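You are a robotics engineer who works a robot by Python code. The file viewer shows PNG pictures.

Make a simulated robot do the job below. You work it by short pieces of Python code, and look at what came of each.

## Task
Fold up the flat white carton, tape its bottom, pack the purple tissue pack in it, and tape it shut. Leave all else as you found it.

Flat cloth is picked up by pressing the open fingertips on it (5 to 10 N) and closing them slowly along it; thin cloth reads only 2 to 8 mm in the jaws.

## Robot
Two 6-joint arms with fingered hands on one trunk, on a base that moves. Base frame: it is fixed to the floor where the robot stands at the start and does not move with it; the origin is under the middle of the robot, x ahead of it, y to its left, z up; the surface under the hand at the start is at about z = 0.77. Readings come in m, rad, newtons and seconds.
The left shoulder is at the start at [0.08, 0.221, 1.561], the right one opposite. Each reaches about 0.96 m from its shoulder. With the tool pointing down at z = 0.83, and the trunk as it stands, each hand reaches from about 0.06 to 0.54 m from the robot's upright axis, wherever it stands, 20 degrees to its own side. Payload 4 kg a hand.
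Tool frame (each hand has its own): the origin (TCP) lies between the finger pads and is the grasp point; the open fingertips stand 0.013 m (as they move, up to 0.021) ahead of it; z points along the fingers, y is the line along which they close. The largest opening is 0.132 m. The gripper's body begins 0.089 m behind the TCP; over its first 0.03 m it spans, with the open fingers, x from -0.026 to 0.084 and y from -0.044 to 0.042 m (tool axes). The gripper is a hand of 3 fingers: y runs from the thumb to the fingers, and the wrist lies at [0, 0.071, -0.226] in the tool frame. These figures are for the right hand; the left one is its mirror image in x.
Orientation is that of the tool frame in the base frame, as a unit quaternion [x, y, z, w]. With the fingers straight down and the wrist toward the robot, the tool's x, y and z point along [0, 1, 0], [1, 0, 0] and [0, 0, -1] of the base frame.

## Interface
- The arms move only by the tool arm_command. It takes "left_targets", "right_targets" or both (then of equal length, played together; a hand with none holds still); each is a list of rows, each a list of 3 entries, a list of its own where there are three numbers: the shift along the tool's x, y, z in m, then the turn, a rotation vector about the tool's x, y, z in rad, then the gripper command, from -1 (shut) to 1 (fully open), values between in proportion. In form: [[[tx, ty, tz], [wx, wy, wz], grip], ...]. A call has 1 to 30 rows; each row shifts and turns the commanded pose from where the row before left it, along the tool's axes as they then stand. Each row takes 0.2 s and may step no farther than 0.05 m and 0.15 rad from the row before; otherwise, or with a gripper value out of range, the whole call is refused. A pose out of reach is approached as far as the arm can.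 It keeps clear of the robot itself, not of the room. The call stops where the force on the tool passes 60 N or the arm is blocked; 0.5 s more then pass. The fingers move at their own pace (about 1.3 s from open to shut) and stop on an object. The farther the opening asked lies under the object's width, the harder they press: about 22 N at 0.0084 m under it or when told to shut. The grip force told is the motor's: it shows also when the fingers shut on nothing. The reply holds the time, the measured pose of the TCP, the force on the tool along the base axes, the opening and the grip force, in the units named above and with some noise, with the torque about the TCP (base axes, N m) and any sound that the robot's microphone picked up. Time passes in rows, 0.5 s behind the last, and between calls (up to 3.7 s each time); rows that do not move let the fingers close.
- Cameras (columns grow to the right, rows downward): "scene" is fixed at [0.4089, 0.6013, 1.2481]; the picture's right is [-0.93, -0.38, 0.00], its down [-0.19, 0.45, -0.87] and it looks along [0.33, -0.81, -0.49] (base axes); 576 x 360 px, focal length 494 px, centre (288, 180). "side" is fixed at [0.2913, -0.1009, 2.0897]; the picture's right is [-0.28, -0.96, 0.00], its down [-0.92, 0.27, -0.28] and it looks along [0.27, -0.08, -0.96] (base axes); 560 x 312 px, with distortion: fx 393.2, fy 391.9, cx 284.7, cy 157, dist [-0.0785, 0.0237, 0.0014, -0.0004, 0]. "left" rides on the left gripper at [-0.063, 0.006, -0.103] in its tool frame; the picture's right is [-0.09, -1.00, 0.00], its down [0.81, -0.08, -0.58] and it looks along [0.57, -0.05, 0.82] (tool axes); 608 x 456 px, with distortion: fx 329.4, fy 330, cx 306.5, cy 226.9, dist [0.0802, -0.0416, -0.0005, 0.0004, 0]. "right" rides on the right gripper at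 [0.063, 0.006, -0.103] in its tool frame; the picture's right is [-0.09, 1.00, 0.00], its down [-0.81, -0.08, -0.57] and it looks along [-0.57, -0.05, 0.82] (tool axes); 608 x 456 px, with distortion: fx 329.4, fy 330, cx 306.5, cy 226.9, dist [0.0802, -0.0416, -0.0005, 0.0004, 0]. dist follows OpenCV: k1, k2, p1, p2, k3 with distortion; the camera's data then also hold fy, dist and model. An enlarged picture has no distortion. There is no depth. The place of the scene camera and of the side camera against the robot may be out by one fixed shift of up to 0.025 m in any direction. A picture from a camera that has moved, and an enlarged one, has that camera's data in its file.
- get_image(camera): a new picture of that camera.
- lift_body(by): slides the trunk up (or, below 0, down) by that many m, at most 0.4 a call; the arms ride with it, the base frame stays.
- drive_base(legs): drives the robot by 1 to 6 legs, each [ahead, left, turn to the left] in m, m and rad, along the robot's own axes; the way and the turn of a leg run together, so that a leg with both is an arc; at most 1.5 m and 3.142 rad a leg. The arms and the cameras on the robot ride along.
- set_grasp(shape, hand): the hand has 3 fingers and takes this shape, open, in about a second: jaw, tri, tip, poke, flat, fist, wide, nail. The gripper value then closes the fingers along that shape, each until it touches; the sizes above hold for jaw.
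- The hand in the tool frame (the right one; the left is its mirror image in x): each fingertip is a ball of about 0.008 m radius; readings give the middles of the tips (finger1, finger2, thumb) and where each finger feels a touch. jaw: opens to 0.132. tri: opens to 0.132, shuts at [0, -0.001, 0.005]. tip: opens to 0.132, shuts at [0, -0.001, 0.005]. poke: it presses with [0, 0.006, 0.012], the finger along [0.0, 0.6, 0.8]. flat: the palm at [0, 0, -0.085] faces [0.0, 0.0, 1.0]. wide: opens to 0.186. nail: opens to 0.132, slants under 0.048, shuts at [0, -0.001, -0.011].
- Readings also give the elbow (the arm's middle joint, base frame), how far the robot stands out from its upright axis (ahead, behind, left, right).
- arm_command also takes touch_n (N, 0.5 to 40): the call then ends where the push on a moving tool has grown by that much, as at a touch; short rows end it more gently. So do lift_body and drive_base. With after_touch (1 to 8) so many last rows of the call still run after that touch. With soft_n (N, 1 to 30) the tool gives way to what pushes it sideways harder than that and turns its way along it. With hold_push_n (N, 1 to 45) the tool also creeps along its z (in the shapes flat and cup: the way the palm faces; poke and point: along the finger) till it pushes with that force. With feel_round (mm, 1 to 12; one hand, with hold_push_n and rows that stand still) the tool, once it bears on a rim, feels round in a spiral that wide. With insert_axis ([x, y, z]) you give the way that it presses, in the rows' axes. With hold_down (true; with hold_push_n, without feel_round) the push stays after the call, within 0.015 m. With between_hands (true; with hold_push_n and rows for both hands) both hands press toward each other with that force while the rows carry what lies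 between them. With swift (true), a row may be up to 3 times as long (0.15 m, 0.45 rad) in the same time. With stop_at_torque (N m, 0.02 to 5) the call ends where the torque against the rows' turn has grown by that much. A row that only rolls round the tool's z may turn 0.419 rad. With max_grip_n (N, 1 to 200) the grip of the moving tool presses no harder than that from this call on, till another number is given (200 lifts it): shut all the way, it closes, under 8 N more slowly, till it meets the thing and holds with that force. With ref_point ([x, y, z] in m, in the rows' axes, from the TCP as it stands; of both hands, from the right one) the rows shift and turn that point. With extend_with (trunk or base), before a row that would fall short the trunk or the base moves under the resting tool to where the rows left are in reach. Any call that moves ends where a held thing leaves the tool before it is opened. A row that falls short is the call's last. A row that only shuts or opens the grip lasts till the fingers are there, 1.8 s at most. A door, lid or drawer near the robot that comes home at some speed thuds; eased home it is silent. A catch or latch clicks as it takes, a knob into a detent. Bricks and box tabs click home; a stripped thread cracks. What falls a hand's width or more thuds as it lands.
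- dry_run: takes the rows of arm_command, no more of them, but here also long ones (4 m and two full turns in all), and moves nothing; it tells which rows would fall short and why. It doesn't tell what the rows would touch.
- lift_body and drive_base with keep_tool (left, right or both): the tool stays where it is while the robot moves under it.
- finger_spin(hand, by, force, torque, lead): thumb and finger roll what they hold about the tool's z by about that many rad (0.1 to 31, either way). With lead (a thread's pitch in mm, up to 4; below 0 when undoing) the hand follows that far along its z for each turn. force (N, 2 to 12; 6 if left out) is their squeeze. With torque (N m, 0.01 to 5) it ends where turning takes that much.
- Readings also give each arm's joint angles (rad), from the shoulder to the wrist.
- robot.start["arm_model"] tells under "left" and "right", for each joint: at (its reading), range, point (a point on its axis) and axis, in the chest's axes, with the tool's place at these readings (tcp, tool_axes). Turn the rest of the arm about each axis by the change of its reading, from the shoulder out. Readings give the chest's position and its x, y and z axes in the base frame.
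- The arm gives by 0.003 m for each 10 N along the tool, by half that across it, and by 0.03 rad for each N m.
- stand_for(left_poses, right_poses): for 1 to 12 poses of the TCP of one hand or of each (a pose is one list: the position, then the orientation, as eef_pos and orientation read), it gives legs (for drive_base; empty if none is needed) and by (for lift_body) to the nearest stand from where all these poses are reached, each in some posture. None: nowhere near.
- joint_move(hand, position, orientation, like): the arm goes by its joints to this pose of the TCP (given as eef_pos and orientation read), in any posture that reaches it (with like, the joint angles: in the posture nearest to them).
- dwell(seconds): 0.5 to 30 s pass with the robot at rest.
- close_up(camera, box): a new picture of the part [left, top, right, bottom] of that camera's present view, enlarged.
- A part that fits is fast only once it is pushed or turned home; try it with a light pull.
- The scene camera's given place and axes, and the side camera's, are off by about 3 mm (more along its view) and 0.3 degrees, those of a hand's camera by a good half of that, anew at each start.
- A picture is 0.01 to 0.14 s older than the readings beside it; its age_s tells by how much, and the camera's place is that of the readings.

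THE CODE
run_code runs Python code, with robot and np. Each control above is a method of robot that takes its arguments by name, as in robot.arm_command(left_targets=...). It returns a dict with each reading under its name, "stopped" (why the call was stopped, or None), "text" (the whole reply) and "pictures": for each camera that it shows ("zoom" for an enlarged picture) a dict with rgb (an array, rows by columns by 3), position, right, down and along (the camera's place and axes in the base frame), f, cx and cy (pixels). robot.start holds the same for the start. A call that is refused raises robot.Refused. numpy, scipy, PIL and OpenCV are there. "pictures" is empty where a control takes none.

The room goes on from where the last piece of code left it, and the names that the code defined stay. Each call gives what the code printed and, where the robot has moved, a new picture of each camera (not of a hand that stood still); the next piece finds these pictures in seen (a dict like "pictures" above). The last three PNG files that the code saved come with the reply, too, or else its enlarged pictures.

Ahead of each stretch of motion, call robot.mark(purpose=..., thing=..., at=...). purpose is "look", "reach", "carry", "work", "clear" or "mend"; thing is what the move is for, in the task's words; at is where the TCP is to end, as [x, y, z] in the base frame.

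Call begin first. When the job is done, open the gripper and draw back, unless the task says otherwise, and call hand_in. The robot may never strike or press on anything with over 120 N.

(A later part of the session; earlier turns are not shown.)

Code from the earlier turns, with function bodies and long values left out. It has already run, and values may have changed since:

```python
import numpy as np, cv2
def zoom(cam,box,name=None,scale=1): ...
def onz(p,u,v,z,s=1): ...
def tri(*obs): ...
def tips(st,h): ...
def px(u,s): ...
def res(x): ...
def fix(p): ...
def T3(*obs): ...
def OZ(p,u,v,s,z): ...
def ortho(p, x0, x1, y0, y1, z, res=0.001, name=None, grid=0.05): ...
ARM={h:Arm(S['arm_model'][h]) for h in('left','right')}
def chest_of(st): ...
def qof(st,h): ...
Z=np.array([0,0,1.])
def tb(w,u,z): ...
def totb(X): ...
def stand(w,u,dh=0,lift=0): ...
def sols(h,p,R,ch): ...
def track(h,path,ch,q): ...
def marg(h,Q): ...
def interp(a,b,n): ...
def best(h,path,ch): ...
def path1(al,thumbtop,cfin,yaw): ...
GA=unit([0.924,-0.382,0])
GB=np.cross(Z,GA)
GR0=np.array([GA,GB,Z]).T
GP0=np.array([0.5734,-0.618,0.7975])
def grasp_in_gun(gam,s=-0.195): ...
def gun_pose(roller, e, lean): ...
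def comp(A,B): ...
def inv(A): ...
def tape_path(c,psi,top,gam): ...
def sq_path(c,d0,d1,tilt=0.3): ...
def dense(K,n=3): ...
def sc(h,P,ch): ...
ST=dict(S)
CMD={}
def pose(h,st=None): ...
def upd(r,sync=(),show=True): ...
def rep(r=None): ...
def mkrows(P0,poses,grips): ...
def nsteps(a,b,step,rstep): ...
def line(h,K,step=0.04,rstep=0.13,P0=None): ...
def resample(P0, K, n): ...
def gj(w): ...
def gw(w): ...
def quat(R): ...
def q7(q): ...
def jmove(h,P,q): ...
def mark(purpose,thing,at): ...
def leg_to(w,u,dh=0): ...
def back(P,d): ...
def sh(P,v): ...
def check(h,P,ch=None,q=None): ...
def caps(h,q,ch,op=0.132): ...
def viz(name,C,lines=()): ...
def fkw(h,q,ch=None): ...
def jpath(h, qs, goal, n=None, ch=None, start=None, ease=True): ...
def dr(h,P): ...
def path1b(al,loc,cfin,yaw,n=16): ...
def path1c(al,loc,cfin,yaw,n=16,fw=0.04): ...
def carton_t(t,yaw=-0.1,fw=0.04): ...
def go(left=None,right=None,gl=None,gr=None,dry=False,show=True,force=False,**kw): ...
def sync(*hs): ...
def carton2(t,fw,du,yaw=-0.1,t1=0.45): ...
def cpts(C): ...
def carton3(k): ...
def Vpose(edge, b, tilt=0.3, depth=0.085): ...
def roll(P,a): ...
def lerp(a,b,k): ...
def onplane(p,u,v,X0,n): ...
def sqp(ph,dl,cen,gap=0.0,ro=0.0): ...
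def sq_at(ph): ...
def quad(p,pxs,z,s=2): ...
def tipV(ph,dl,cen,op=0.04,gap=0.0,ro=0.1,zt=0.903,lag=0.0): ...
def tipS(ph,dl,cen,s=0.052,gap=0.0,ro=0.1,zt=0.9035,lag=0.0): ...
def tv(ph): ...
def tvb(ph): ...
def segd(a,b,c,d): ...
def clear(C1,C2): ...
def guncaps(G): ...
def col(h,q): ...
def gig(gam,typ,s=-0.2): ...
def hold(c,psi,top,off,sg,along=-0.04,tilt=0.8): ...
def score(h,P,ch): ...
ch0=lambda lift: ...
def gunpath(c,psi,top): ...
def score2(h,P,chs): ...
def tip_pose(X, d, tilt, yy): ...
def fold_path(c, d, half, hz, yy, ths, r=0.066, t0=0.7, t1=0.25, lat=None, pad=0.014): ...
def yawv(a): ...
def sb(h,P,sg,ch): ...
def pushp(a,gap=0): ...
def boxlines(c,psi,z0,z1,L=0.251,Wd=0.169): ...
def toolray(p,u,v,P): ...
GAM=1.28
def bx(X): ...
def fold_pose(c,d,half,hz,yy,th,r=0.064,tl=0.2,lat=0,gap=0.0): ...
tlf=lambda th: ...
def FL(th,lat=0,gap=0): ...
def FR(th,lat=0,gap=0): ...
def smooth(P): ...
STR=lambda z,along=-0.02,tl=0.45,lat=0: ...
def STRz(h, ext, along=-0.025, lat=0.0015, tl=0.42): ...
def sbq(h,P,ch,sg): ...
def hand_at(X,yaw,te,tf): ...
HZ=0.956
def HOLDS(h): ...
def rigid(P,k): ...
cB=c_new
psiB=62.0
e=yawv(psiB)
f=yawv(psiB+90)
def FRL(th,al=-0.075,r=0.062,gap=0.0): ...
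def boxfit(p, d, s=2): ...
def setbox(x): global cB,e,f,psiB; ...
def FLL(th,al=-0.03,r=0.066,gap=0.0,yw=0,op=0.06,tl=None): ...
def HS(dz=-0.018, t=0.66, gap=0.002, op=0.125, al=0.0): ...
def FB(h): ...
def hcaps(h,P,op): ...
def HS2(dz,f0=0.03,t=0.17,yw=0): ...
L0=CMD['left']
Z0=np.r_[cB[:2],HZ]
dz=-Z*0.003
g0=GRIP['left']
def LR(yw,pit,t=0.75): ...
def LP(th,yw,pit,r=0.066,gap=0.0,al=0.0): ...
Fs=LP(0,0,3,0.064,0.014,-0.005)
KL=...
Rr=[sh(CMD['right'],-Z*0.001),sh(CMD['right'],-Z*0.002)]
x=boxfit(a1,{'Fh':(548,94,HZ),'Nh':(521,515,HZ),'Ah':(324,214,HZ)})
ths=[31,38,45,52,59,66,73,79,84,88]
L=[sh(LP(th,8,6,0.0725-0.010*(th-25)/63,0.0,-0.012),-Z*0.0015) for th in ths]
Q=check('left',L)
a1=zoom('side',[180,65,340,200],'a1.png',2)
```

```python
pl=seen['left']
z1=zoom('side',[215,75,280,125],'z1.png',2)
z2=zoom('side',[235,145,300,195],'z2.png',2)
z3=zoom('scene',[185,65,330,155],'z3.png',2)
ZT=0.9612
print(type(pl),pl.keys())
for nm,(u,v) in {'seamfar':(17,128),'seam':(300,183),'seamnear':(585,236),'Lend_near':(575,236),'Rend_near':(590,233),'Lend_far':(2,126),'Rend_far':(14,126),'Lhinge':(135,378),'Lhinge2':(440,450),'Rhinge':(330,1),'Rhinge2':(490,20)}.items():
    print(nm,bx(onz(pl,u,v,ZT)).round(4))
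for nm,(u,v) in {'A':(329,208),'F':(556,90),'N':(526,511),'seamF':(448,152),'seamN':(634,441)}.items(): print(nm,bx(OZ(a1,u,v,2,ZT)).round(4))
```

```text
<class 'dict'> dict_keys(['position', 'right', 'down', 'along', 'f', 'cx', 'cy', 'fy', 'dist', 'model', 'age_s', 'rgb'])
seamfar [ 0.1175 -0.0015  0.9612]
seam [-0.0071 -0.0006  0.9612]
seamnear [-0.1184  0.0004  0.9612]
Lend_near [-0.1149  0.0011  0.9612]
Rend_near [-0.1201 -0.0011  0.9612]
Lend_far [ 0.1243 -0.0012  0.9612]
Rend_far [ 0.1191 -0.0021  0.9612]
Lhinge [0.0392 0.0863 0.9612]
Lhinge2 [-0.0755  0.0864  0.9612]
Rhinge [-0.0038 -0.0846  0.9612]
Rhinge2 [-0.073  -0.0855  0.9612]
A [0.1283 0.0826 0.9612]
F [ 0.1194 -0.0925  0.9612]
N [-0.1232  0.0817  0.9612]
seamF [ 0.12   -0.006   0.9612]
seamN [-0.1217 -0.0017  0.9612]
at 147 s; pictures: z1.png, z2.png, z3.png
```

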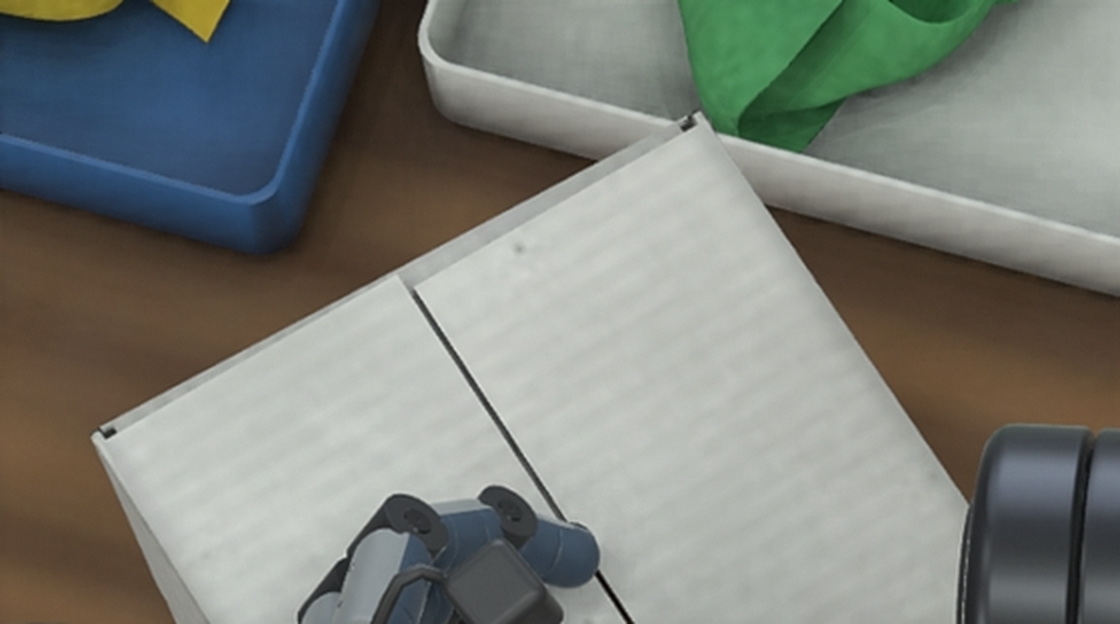

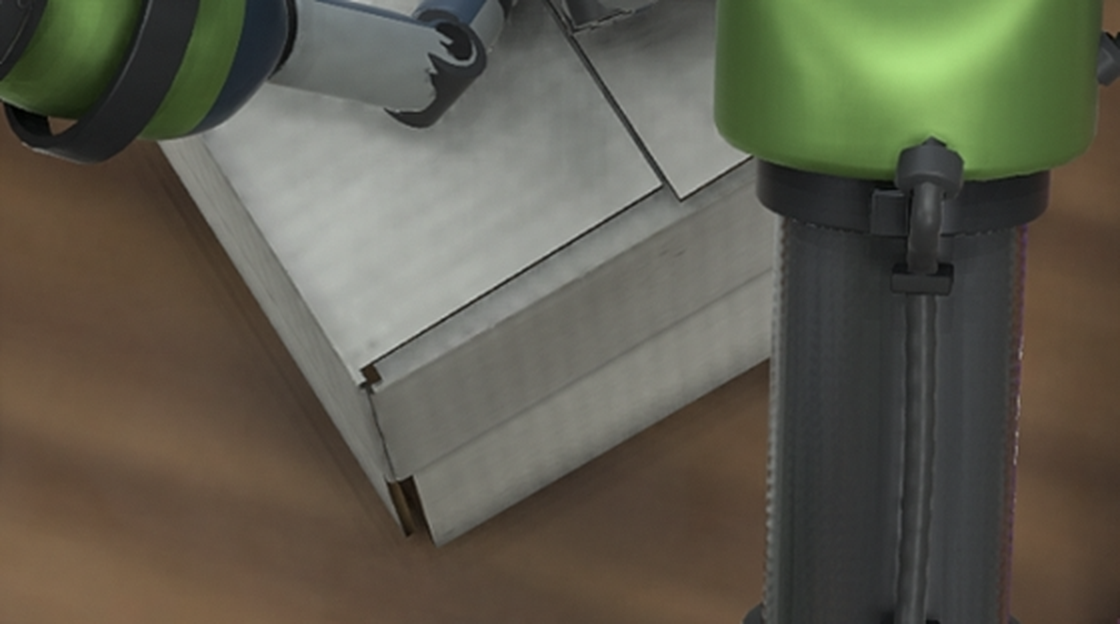

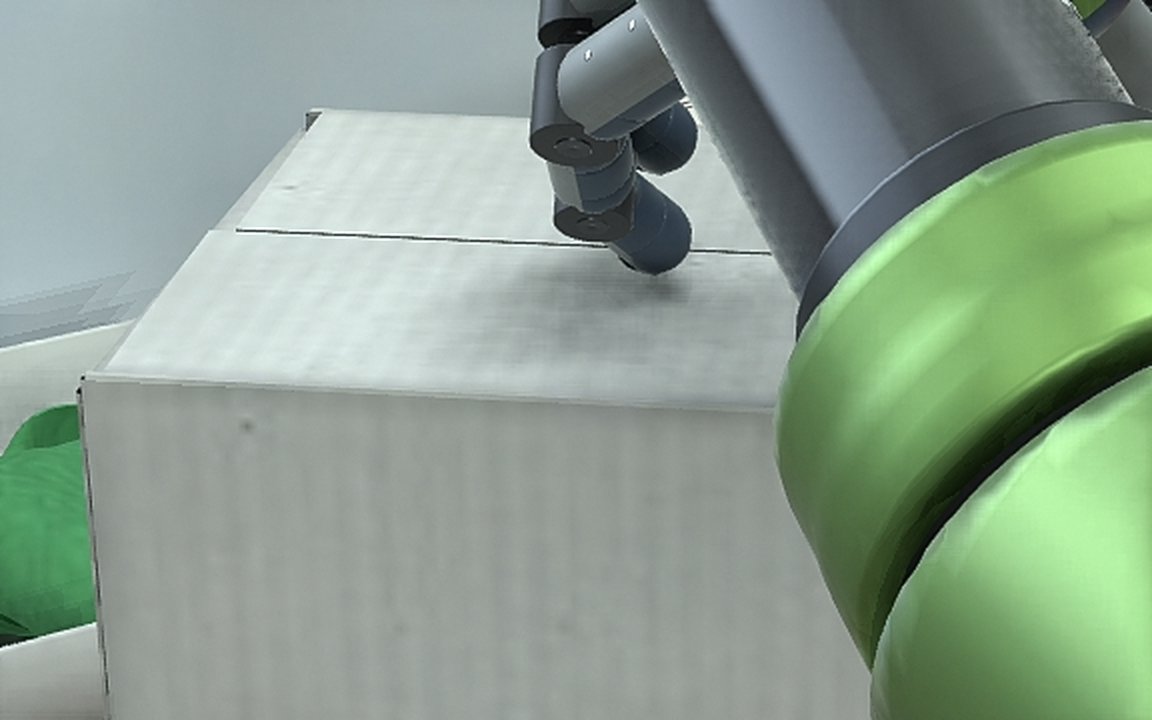

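```python
setbox([*(totb(cB-f*0.002+e*0.001)[:2]),np.radians(48.3)]);ZT=0.961
print(totb(cB),psiB)
gg=gig(GAM,1,-0.207);PK=comp((GP0+Z*0.002,GR0),gg);prePK=sh(PK,-GA*0.02+Z*0.11)
print('PK',totb(PK[0]),PK[1].round(2))
GPa=[comp(G,gg) for G in gunpath(np.r_[cB[:2],0],np.radians(psiB),ZT)];PP=[GPa[0]]+line('right',GPa[1:],P0=GPa[0])
HL=(CMD['left'][0],CMD['left'][1]);HL2=sh(HL,f*0.05-e*0.03)
for (w,u,dh) in((-0.364,0.263,0),(-0.364,0.263,-0.1),(-0.364,0.263,-0.2),(-0.364,0.31,-0.1),(-0.364,0.34,-0.14),(-0.364,0.34,0),(-0.40,0.263,0)):
  for lift in(-0.148,-0.11,-0.07,-0.03):
    chh=stand(w,u,dh,lift)
    o=[Q for m,st,Q in best('right',PP,chh) if st<0.9 and Q[0][4]<0 and Q[0][5]>0]
    pk=sb('right',[prePK,PK],-1,chh);lf=sb('left',[HL,HL2],1,chh)
    print((w,u,dh),lift,marg('right',o[0]).round(2) if o else None,round(min(col('right',q) for q in o[0]),3) if o else None,'pk',pk and pk[0],'left',lf and lf[0])
```

```text
[0.1982 0.284  0.768 ] 48.3
PK [ 0.1368 -0.2183  0.7995] [[ 0.26 -0.38  0.89]
 [-0.11 -0.92 -0.37]
 [ 0.96  0.   -0.29]]
(-0.364, 0.263, 0) -0.148 [ 1.17  0.87  0.1   1.14  0.28 -0.02] 0.054 pk 0.08 left 0.42
(-0.364, 0.263, 0) -0.11 [1.17 0.84 0.16 1.16 0.27 0.03] 0.042 pk None left 0.5
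(-0.364, 0.263, 0) -0.07 [1.17 0.83 0.23 1.18 0.26 0.07] 0.037 pk None left 0.57
(-0.364, 0.263, 0) -0.03 [1.17 0.83 0.18 1.2  0.25 0.12] 0.036 pk None left 0.58
(-0.364, 0.263, -0.1) -0.148 [1.32 0.91 0.15 1.18 0.31 0.01] 0.075 pk 0.13 left 0.37
(-0.364, 0.263, -0.1) -0.11 [1.32 0.88 0.07 1.19 0.34 0.05] 0.063 pk None left 0.46
(-0.364, 0.263, -0.1) -0.07 None None pk None left 0.48
(-0.364, 0.263, -0.1) -0.03 None None pk None left 0.47
(-0.364, 0.263, -0.2) -0.148 None None pk 0.18 left 0.31
(-0.364, 0.263, -0.2) -0.11 None None pk None left 0.38
(-0.364, 0.263, -0.2) -0.07 None None pk None left 0.36
(-0.364, 0.263, -0.2) -0.03 None None pk None left 0.36
(-0.364, 0.31, -0.1) -0.148 [1.22 0.99 0.21 1.11 0.23 0.04] 0.115 pk None left 0.39
(-0.364, 0.31, -0.1) -0.11 [1.22 0.96 0.26 1.13 0.22 0.09] 0.102 pk None left 0.48
(-0.364, 0.31, -0.1) -0.07 [1.22 0.95 0.25 1.16 0.21 0.14] 0.096 pk None left 0.52
(-0.364, 0.31, -0.1) -0.03 [1.22 0.95 0.1  1.19 0.2  0.19] 0.095 pk None left 0.55
(-0.364, 0.34, -0.14) -0.148 [1.22 1.06 0.27 1.09 0.2  0.07] 0.15 pk None left 0.4
(-0.364, 0.34, -0.14) -0.11 [1.22 1.03 0.32 1.11 0.18 0.12] 0.138 pk None left 0.46
(-0.364, 0.34, -0.14) -0.07 [1.22 1.02 0.26 1.14 0.16 0.17] 0.131 pk None left 0.49
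(-0.364, 0.34, -0.14) -0.03 [1.21 1.02 0.12 1.17 0.15 0.22] 0.13 pk None left 0.52
(-0.364, 0.34, 0) -0.148 [0.98 1.02 0.2  1.03 0.11 0.03] 0.131 pk None left 0.45
(-0.364, 0.34, 0) -0.11 [0.98 0.99 0.25 1.07 0.09 0.08] 0.118 pk None left 0.46
(-0.364, 0.34, 0) -0.07 [0.98 0.98 0.31 1.11 0.07 0.14] 0.112 pk None left 0.49
(-0.364, 0.34, 0) -0.03 [0.98 0.97 0.39 1.15 0.06 0.19] 0.107 pk None left 0.52
(-0.4, 0.263, 0) -0.148 None None pk 0.15 left 0.41
(-0.4, 0.263, 0) -0.11 None None pk None left 0.49
(-0.4, 0.263, 0) -0.07 None None pk None left 0.57
(-0.4, 0.263, 0) -0.03 None None pk None left 0.59
at 147 s; pictures: none, as the robot has not moved
```

```python
L0=CMD['left'];th_=tips(ST,'left')[2];print(bx(th_))
Rn=rv(f*np.radians(1.5))@Rz(np.radians(2))@L0[1]
Pn=(th_+ (Rn@L0[1].T)@(L0[0]-th_)-f*0.0125+e*0.016-Z*0.0045,Rn)
L=interp(L0,Pn,4);L=[sh(P,Z*d) for P,d in zip(L,(0.0008,0.0015,0.0015,0))]
mark('work','long flaps of the carton',Pn[0])
r=go(left=L)
for h in ARM: print(h,FB(h),[bx(t).round(4) for t in tips(ST,h)])
a1=zoom('side',[180,65,340,200],'a1.png',2)
```

```text
[-0.0541  0.004   0.9694]
t 148.4 stopped: None
   | left_touch: [-, [0.0159, 0.0349, 0.0136], [-0.009, -0.0525, -0.0161]]
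   | right_touch: [-, [-0.0126, 0.025, -0.0021], -]
   | left joints allow a turn about the tool's z of: [1.047, -1.571]
  left tb [0.1965 0.2842 0.9752] err [-1.5 -3.4  6.7] rot [ 0.008 -0.015 -0.004] F [-4.5 -0.  11.4] M [ 0.34 -0.09  0.13] w 0.0592 g 0.1 q [-0.18  0.04  1.95 -2.31  1.56 -2.08]
  right tb [0.1712 0.2195 0.9713] err [-0.4  2.   4.3] rot [ 0.001 -0.009 -0.007] F [ 1.6 -0.3 10.2] M [-0.05  0.08  0.03] w 0.0 g 22.2 q [-0.24  0.27  1.82 -0.08 -1.78 -1.97]
left (array([-3. ,  3.3, 11.4]), array([ 0.16, -0.32,  0.13])) [array([ 0.0379, -0.0033,  0.9833]), array([0.0331, 0.013 , 0.9665]), array([-0.0382, -0.0084,  0.9686])]
right (array([ 0.9, -1.4, 10.2]), array([0.02, 0.09, 0.03])) [array([-0.078 , -0.0184,  0.9671]), array([-0.0533, -0.0206,  0.9723]), array([-0.067 , -0.021 ,  0.9707])]
at 148 s; pictures: scene, left, side, a1.png
```

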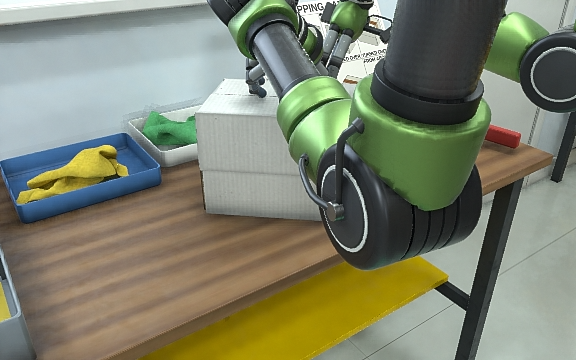

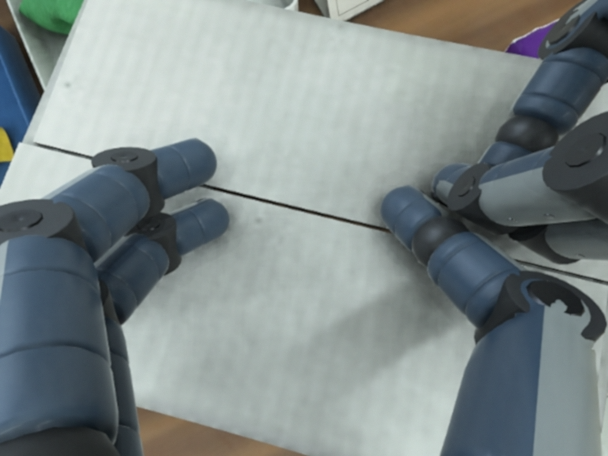

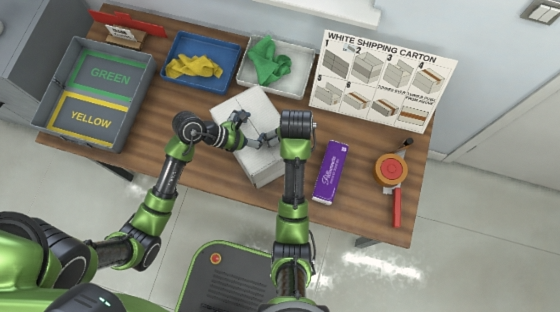

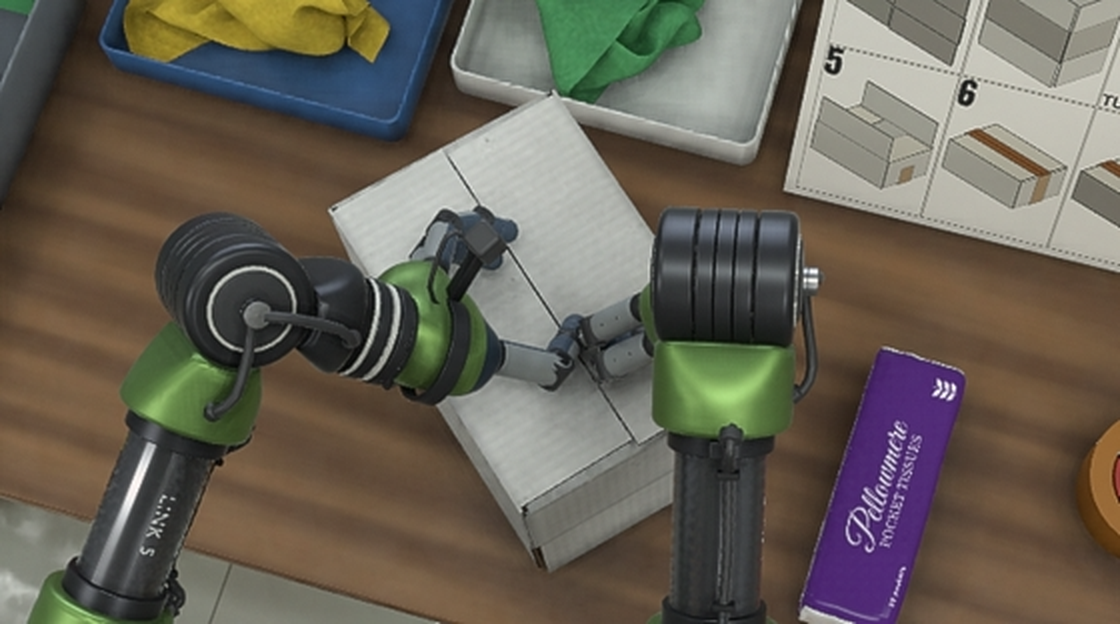

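```python
ch=chest_of(ST);qR=qof(ST,'right')
K1=sh(CMD['right'],-f*0.02+Z*0.022);K2=sh(CMD['right'],-f*0.05+Z*0.055-e*0.01)
Q1=track('right',[K1,K2],ch,qR)
prePK=sh(PK,-GA*0.02+Z*0.085)
qp=[q for q in sols('right',*prePK,ch) if q[4]<0];print([q.round(2) for q in qp],Q1[-1].round(2))
qp=qp[0] if len(qp)==1 else min(qp,key=lambda q:abs(q[5]+0.39)+abs(q[0]-1))
JP=jpath('right',[Q1[-1],qp],prePK,start=K2)
Rr=[K1,K2]+JP;Q=check('right',Rr);print(len(Rr),[round(col('right',q),3) for q in Q])
for P in Rr: print(totb(P[0]).round(3),end=' ')
Qd=check('right',line('right',[sh(PK,-GA*0.02),PK],P0=prePK),q=Q[-1]);print([round(col('right',q),3) for q in Qd])
viz('v.png',[caps('right',Q[i],ch,0.06) for i in (0,len(Q)//3,2*len(Q)//3,len(Q)-1)]+[caps('right',Qd[-1],ch,0.06),guncaps((GP0,GR0))])
print(dr('right',Rr))
```

```text
[array([ 1.06,  0.15,  1.24,  1.27, -1.89, -0.08])] [-0.13  0.4   1.78 -0.04 -1.88 -2.07]
right margins [0.81 1.3  0.79 1.59 0.11 0.93] maxstep 0.09 end [ 1.06  0.15  1.24  1.27 -1.89 -0.08]
27 [np.float64(0.275), np.float64(0.304), np.float64(0.31), np.float64(0.315), np.float64(0.32), np.float64(0.323), np.float64(0.326), np.float64(0.328), np.float64(0.329), np.float64(0.33), np.float64(0.33), np.float64(0.329), np.float64(0.328), np.float64(0.326), np.float64(0.324), np.float64(0.322), np.float64(0.318), np.float64(0.315), np.float64(0.311), np.float64(0.306), np.float64(0.302), np.float64(0.296), np.float64(0.291), np.float64(0.285), np.float64(0.279), np.float64(0.273), np.float64(0.267)]
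[0.186 0.204 0.989] [0.202 0.177 1.022] [0.206 0.166 1.015] [0.21  0.154 1.008] [0.213 0.142 1.002] [0.216 0.129 0.997] [0.219 0.115 0.992] [0.222 0.101 0.987] [0.224 0.086 0.983] [0.226 0.07  0.979] [0.227 0.054 0.975] [0.228 0.037 0.97 ] [0.228 0.019 0.966] [0.227 0.001 0.962] [ 0.225 -0.018  0.957] [ 0.222 -0.036  0.953] [ 0.218 -0.055  0.948] [ 0.213 -0.074  0.942] [ 0.207 -0.093  0.937] [ 0.199 -0.111  0.931] [ 0.191 -0.129  0.925] [ 0.181 -0.147  0.918] [ 0.17  -0.164  0.912] [ 0.158 -0.18   0.905] [ 0.145 -0.195  0.898] [ 0.132 -0.209  0.891] [ 0.117 -0.222  0.884] right margins [0.81 1.33 0.33 1.62 0.14 2.6 ] maxstep 0.19 end [ 1.01  0.32  0.73  1.2  -1.74 -0.4 ]
[np.float64(0.281), np.float64(0.3), np.float64(0.329), np.float64(0.345)]
every row is in reach
at 148 s; pictures: scene, side, v.png
```

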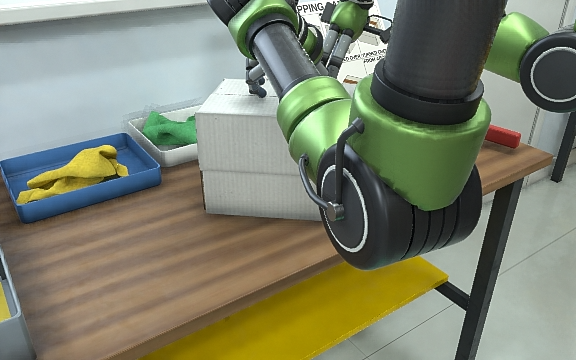

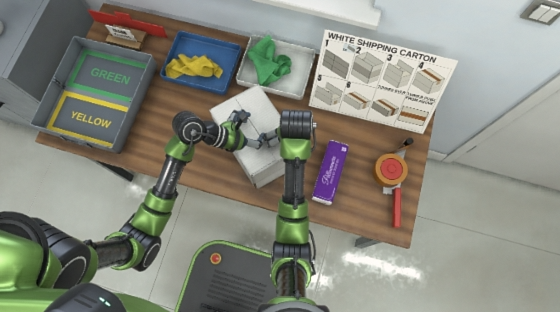

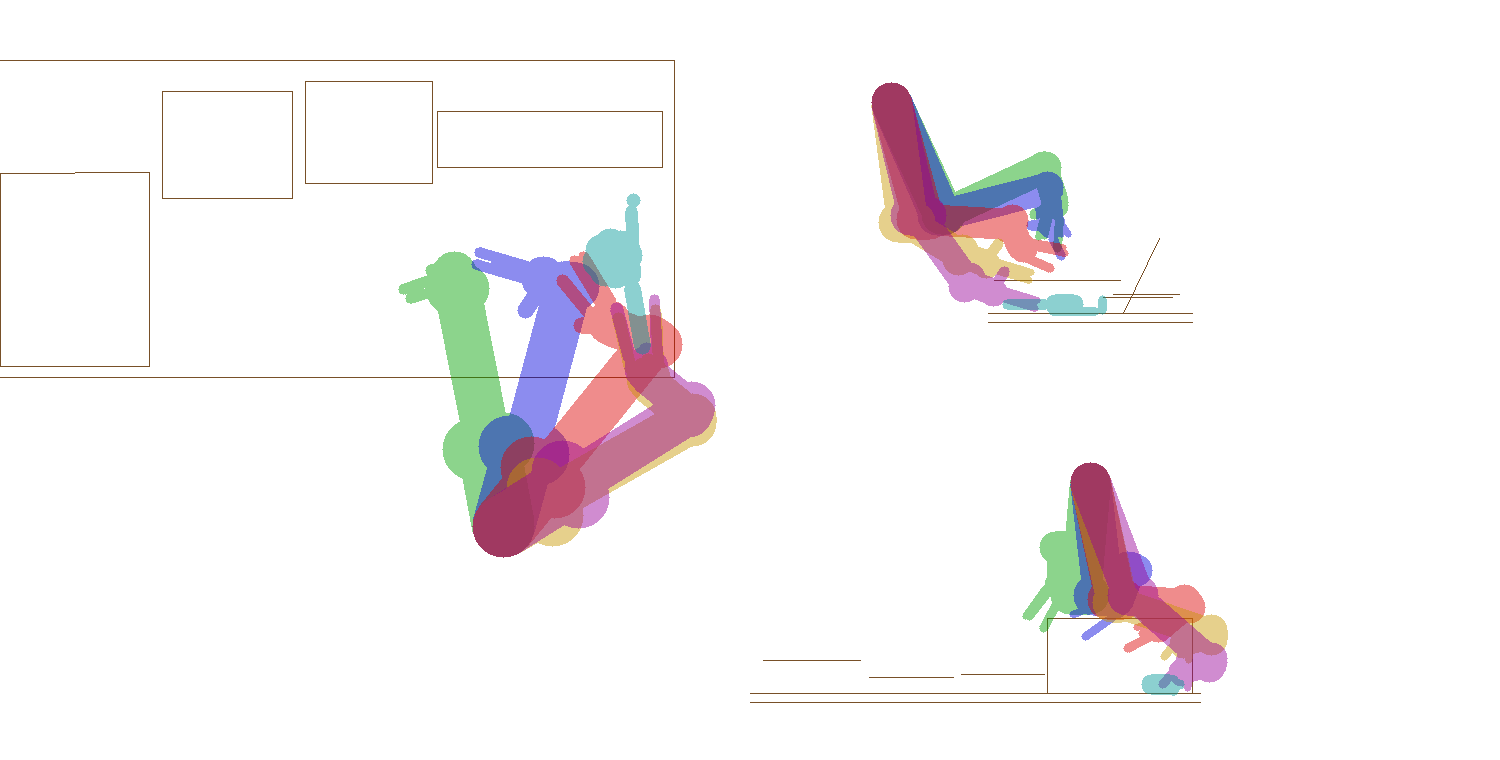

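```python
mark('reach','tape gun',prePK[0])
r=go(right=Rr,gr=[-1,-1,-1,gw(0.065)])
for h in ARM: print(h,FB(h),[bx(t).round(4) for t in tips(ST,h)])
a1=zoom('side',[180,65,340,200],'a1.png',2)
g1=zoom('side',[350,125,440,235],'g1.png',2)
```

```text
t 155.2 stopped: None
   | left_touch: [-, [0.016, 0.041, 0.0147], [0.0052, -0.0435, 0.0151]]
   | right joints allow a turn about the tool's z of: [2.967, -2.967]
  left tb [0.1984 0.284  0.9756] err [ 0.4 -3.6  7.1] rot [ 0.005 -0.015 -0.003] F [-1.2  2.9 11.6] M [ 0.29 -0.1   0.03] w 0.0602 g 0.0 q [-0.17  0.04  1.95 -2.3   1.56 -2.08]
  right tb [ 0.1138 -0.2184  0.883 ] err [-3.3  3.3 -1.5] rot [ 0.    -0.006 -0.003] F [-0.5  0.3  0. ] M [-0.   -0.05  0.  ] w 0.0643 g 0.0 q [ 1.07  0.12  1.27  1.27 -1.91 -0.08]
left (array([ 1.3,  2.8, 11.6]), array([ 0.12, -0.28,  0.03])) [array([ 0.039 , -0.0048,  0.9836]), array([0.0378, 0.0123, 0.9664]), array([-0.0381, -0.0102,  0.9682])]
right (array([-0.2,  0.6,  0. ]), array([-0.04, -0.03,  0.  ])) [array([-0.4502, -0.3077,  0.8927]), array([-0.4547, -0.3044,  0.8702]), array([-0.4038, -0.2413,  0.883 ])]
at 155 s; pictures: scene, right, side, a1.png, g1.png
```

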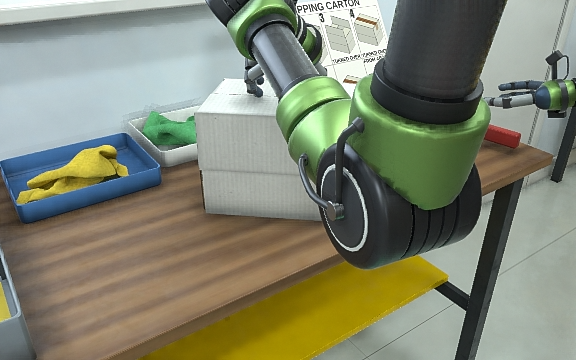

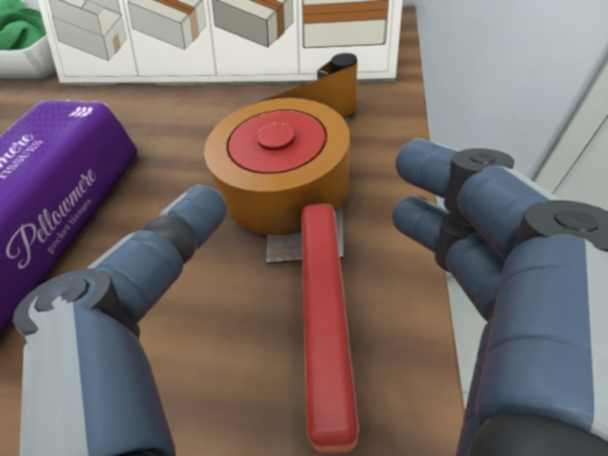

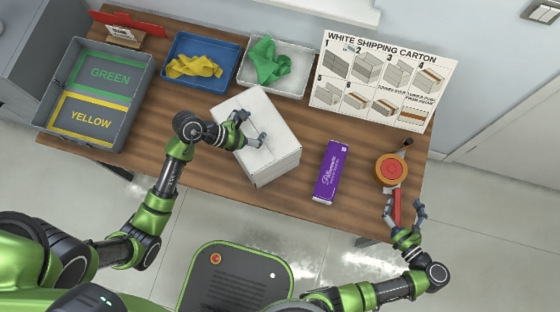

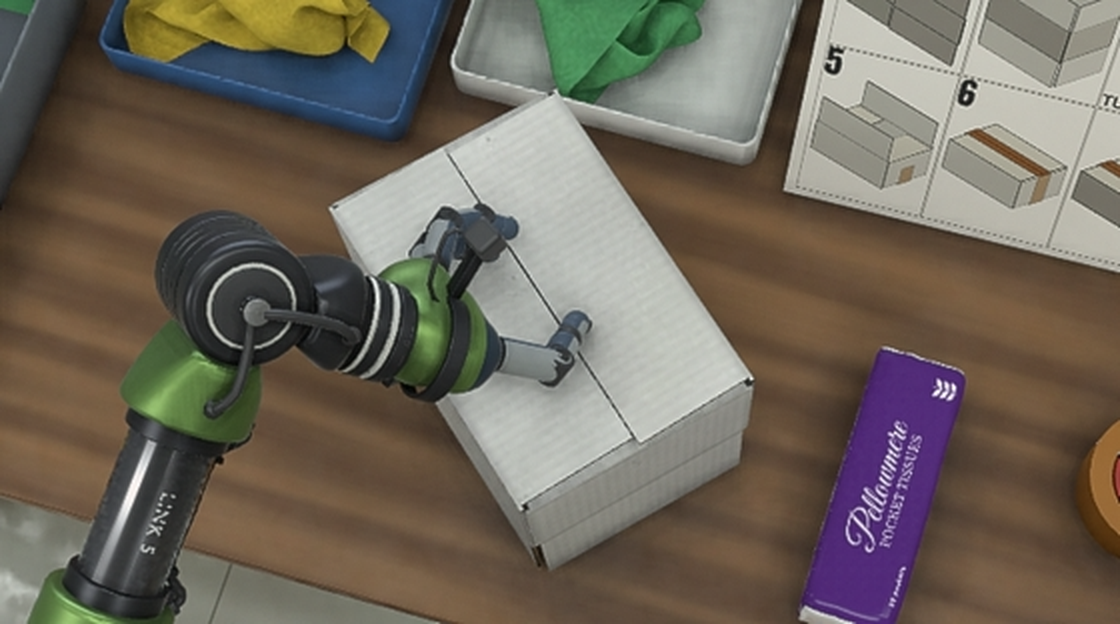

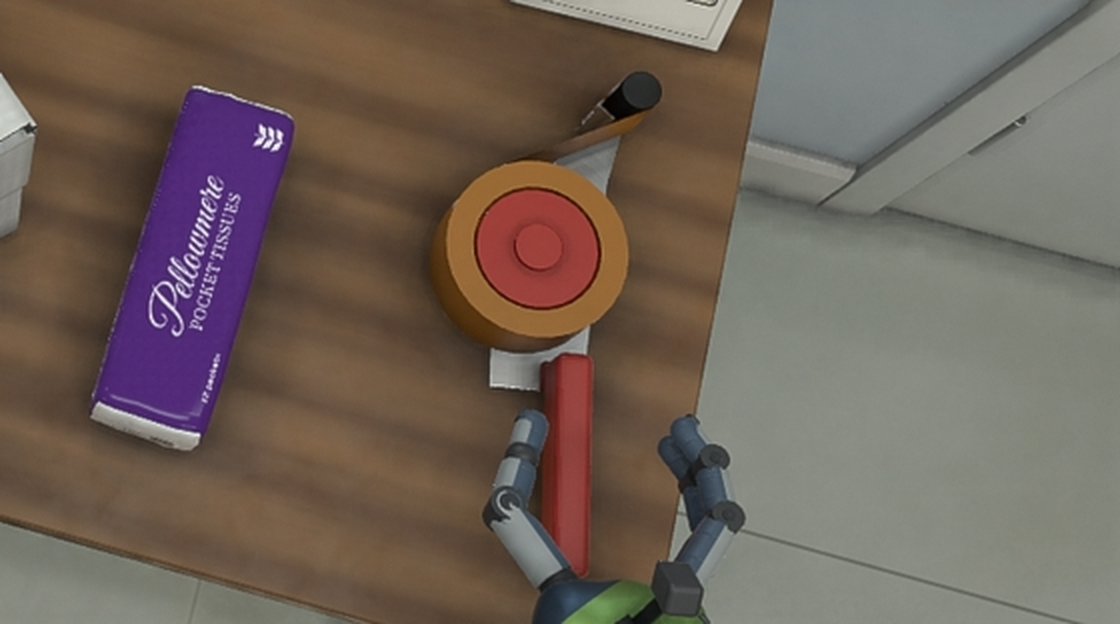

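```python
pr=seen['right']
gr1=zoom('right',[190,30,390,180],'gr1.png',2)
gr2=zoom('right',[230,180,430,456],'gr2.png',2)
def gx(X): return (GR0.T@(np.asarray(X)-GP0)).round(4)
print('roller top',[gx(x) if i==0 else x for i,x in enumerate(tri((pr,344,60),(fix(g1),px(640,2),px(91,2))))])
print('hub',[gx(x) if i==0 else x for i,x in enumerate(tri((pr,276.5,132),(fix(g1),px(539,2),px(246,2))))])
print('hfront',[gx(x) if i==0 else x for i,x in enumerate(tri((pr,318,207),(fix(g1),px(575,2),px(356,2))))])
for z in(0.812,0.815):
    print(z,[gx(onz(pr,u,v,z)) for u,v in((304,210),(333,209),(308,430),(357,428))])
```

```text
roller top [array([-0.0004,  0.001 ,  0.026 ]), array([0.0006, 0.0006])]
hub [array([-0.1053,  0.0604,  0.0303]), array([0.0006, 0.0006])]
hfront [array([-0.1657,  0.0336,  0.0129]), array([0., 0.])]
0.812 [array([-0.1688,  0.0428,  0.0145]), array([-0.17  ,  0.0241,  0.0145]), array([-0.2897,  0.0443,  0.0145]), array([-0.2898,  0.0242,  0.0145])]
0.815 [array([-0.1714,  0.0426,  0.0175]), array([-0.1726,  0.0242,  0.0175]), array([-0.2901,  0.0441,  0.0175]), array([-0.2902,  0.0244,  0.0175])]
at 155 s; pictures: gr1.png, gr2.png
```

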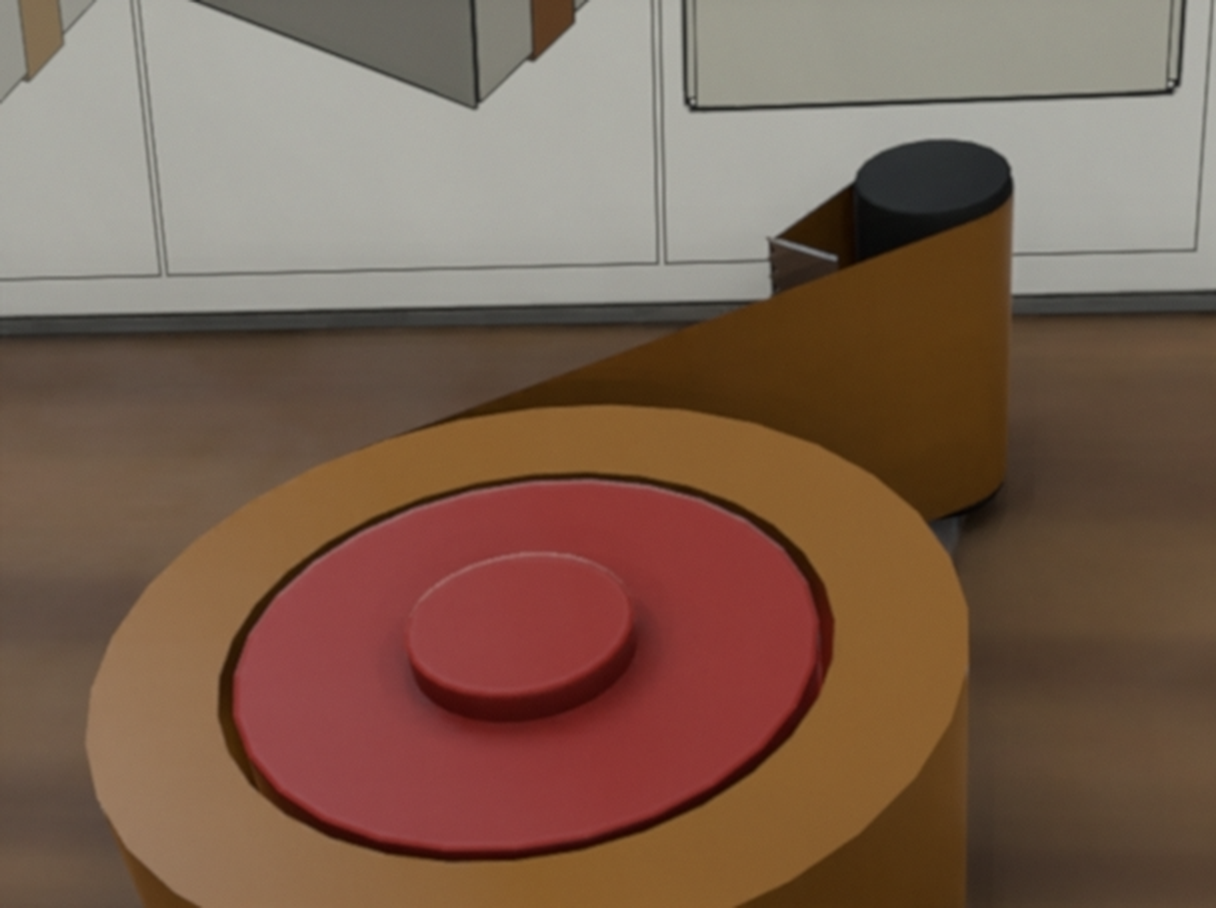

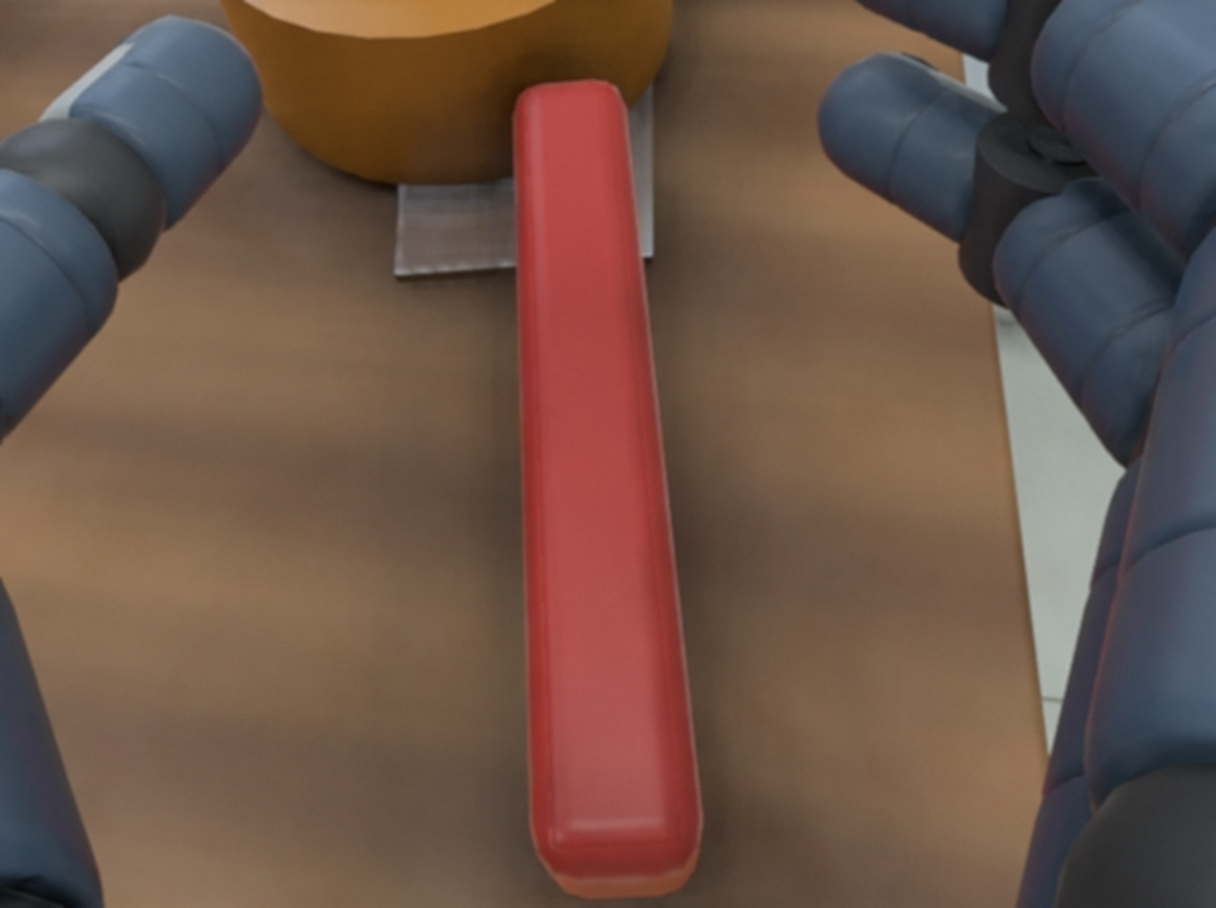

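```python
er=pose('right')[0]-CMD['right'][0];print(er)
PKc=sh(PK,GB*0.0012+GA*0.003-er*np.array([1,1,0]))
K=[sh(PKc,-GA*0.02+Z*0.035),sh(PKc,-GA*0.016+Z*0.006),sh(PKc,-GA*0.008+Z*0.0005),PKc]
Rr=line('right',K[:1],0.028)+K[1:]
mark('reach','tape gun',PKc[0])
r=go(right=Rr)
print(gx(pose('right')[0]),[gx(t) for t in tips(ST,'right')])
g1=zoom('side',[350,125,440,235],'g1.png',2)
g2=zoom('scene',[470,90,576,160],'g2.png',2)
```

```text
[-0.001   0.0045 -0.0015]
t 156.6 stopped: None
   | left_touch: [-, [0.0164, 0.0388, 0.0143], [0.0055, -0.042, 0.0139]]
   | right joints allow a turn about the tool's z of: [3.142, -2.618]
  left tb [0.1987 0.2843 0.9755] err [ 0.7 -3.3  7. ] rot [ 0.006 -0.018 -0.005] F [ 0.3  3.2 11.1] M [ 0.2  -0.11 -0.04] w 0.0593 g 0.1 q [-0.17  0.04  1.95 -2.3   1.56 -2.08]
  right tb [ 0.1406 -0.216   0.7986] err [-2.2  3.9 -0.9] rot [ 0.001 -0.004 -0.005] F [-0.3 -0.6  1.6] M [-0.02  0.06  0.01] w 0.0643 g 0.2 q [ 1.01  0.3   0.76  1.21 -1.74 -0.39]
[-0.2028  0.0341  0.0011] [array([-0.195 , -0.0062,  0.0107]), array([-0.2006, -0.0064, -0.0117]), array([-0.1997,  0.0747,  0.0011])]
at 157 s; pictures: scene, right, side, g1.png, g2.png
```

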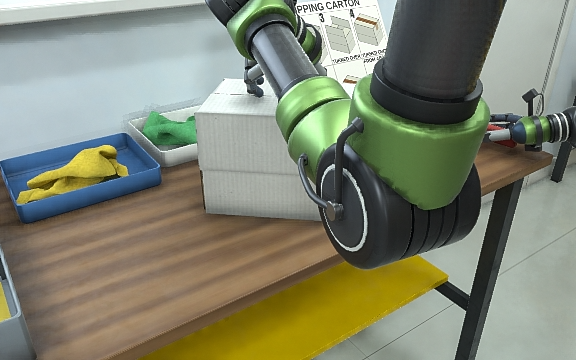

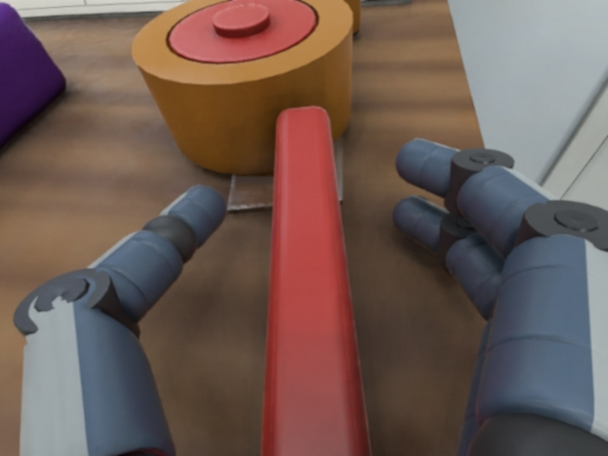

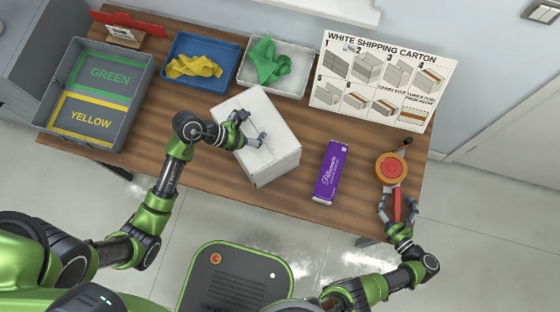

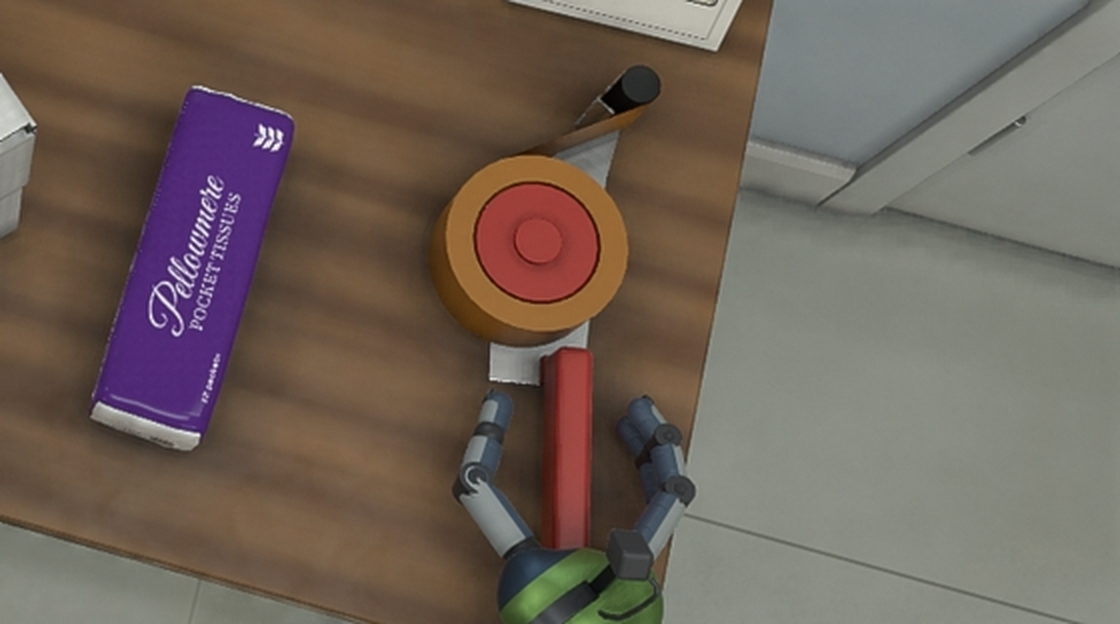

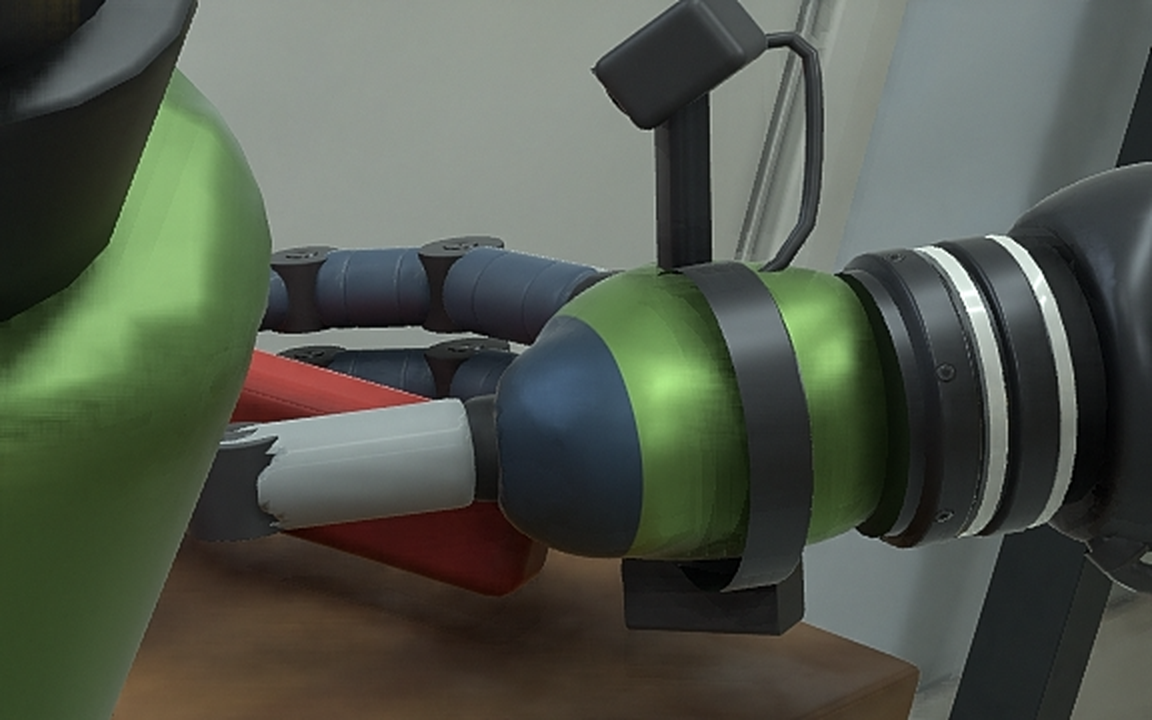

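```python
mark('reach','tape gun',CMD['right'][0])
r=go(right=[CMD['right']],gr=-1)
print(gx(pose('right')[0]),[gx(t) for t in tips(ST,'right')],ST['right_fingertips'])
PGRAB=pose('right');CGRAB=CMD['right'];pr0=seen['right']
g1=zoom('side',[350,125,440,235],'g1.png',2)
```

```text
t 159.3 stopped: None
   | left_mean force: [2.17, 2.38, 11.9]
   | left_touch: [-, [0.0163, 0.0383, 0.014], [0.0053, -0.0425, 0.0139]]
   | right_mean force: [-0.42, 0.19, 0.5]
   | right_touch: [[0.0122, 0.0109, 0.0053], [-0.0121, 0.0113, 0.0051], [-0.0003, -0.0109, 0.0034]]
   | right joints allow a turn about the tool's z of: [3.142, -2.618]
  left tb [0.199  0.2845 0.9757] err [ 1.  -3.1  7.2] rot [ 0.008 -0.017 -0.003] F [ 0.8  3.9 12. ] M [ 0.29 -0.15  0.02] w 0.0596 g 0.1 q [-0.17  0.04  1.95 -2.31  1.56 -2.08]
  right tb [ 0.1405 -0.2162  0.7995] err [-2.3  3.7  0. ] rot [ 0.002 -0.005 -0.002] F [1.  1.9 0.1] M [0.   0.01 0.05] w 0.0173 g 22.0 q [ 1.01  0.3   0.76  1.21 -1.74 -0.39]
[-0.203   0.0339  0.002 ] [array([-0.1947,  0.0177,  0.0121]), array([-0.2014,  0.0177, -0.011 ]), array([-0.1988,  0.0507,  0.0007])] [[0.012, 0.0162, 0.0051], [-0.012, 0.0162, 0.0052], [-0.0001, -0.0168, 0.0043]]
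at 159 s; pictures: scene, right, side, g1.png
```

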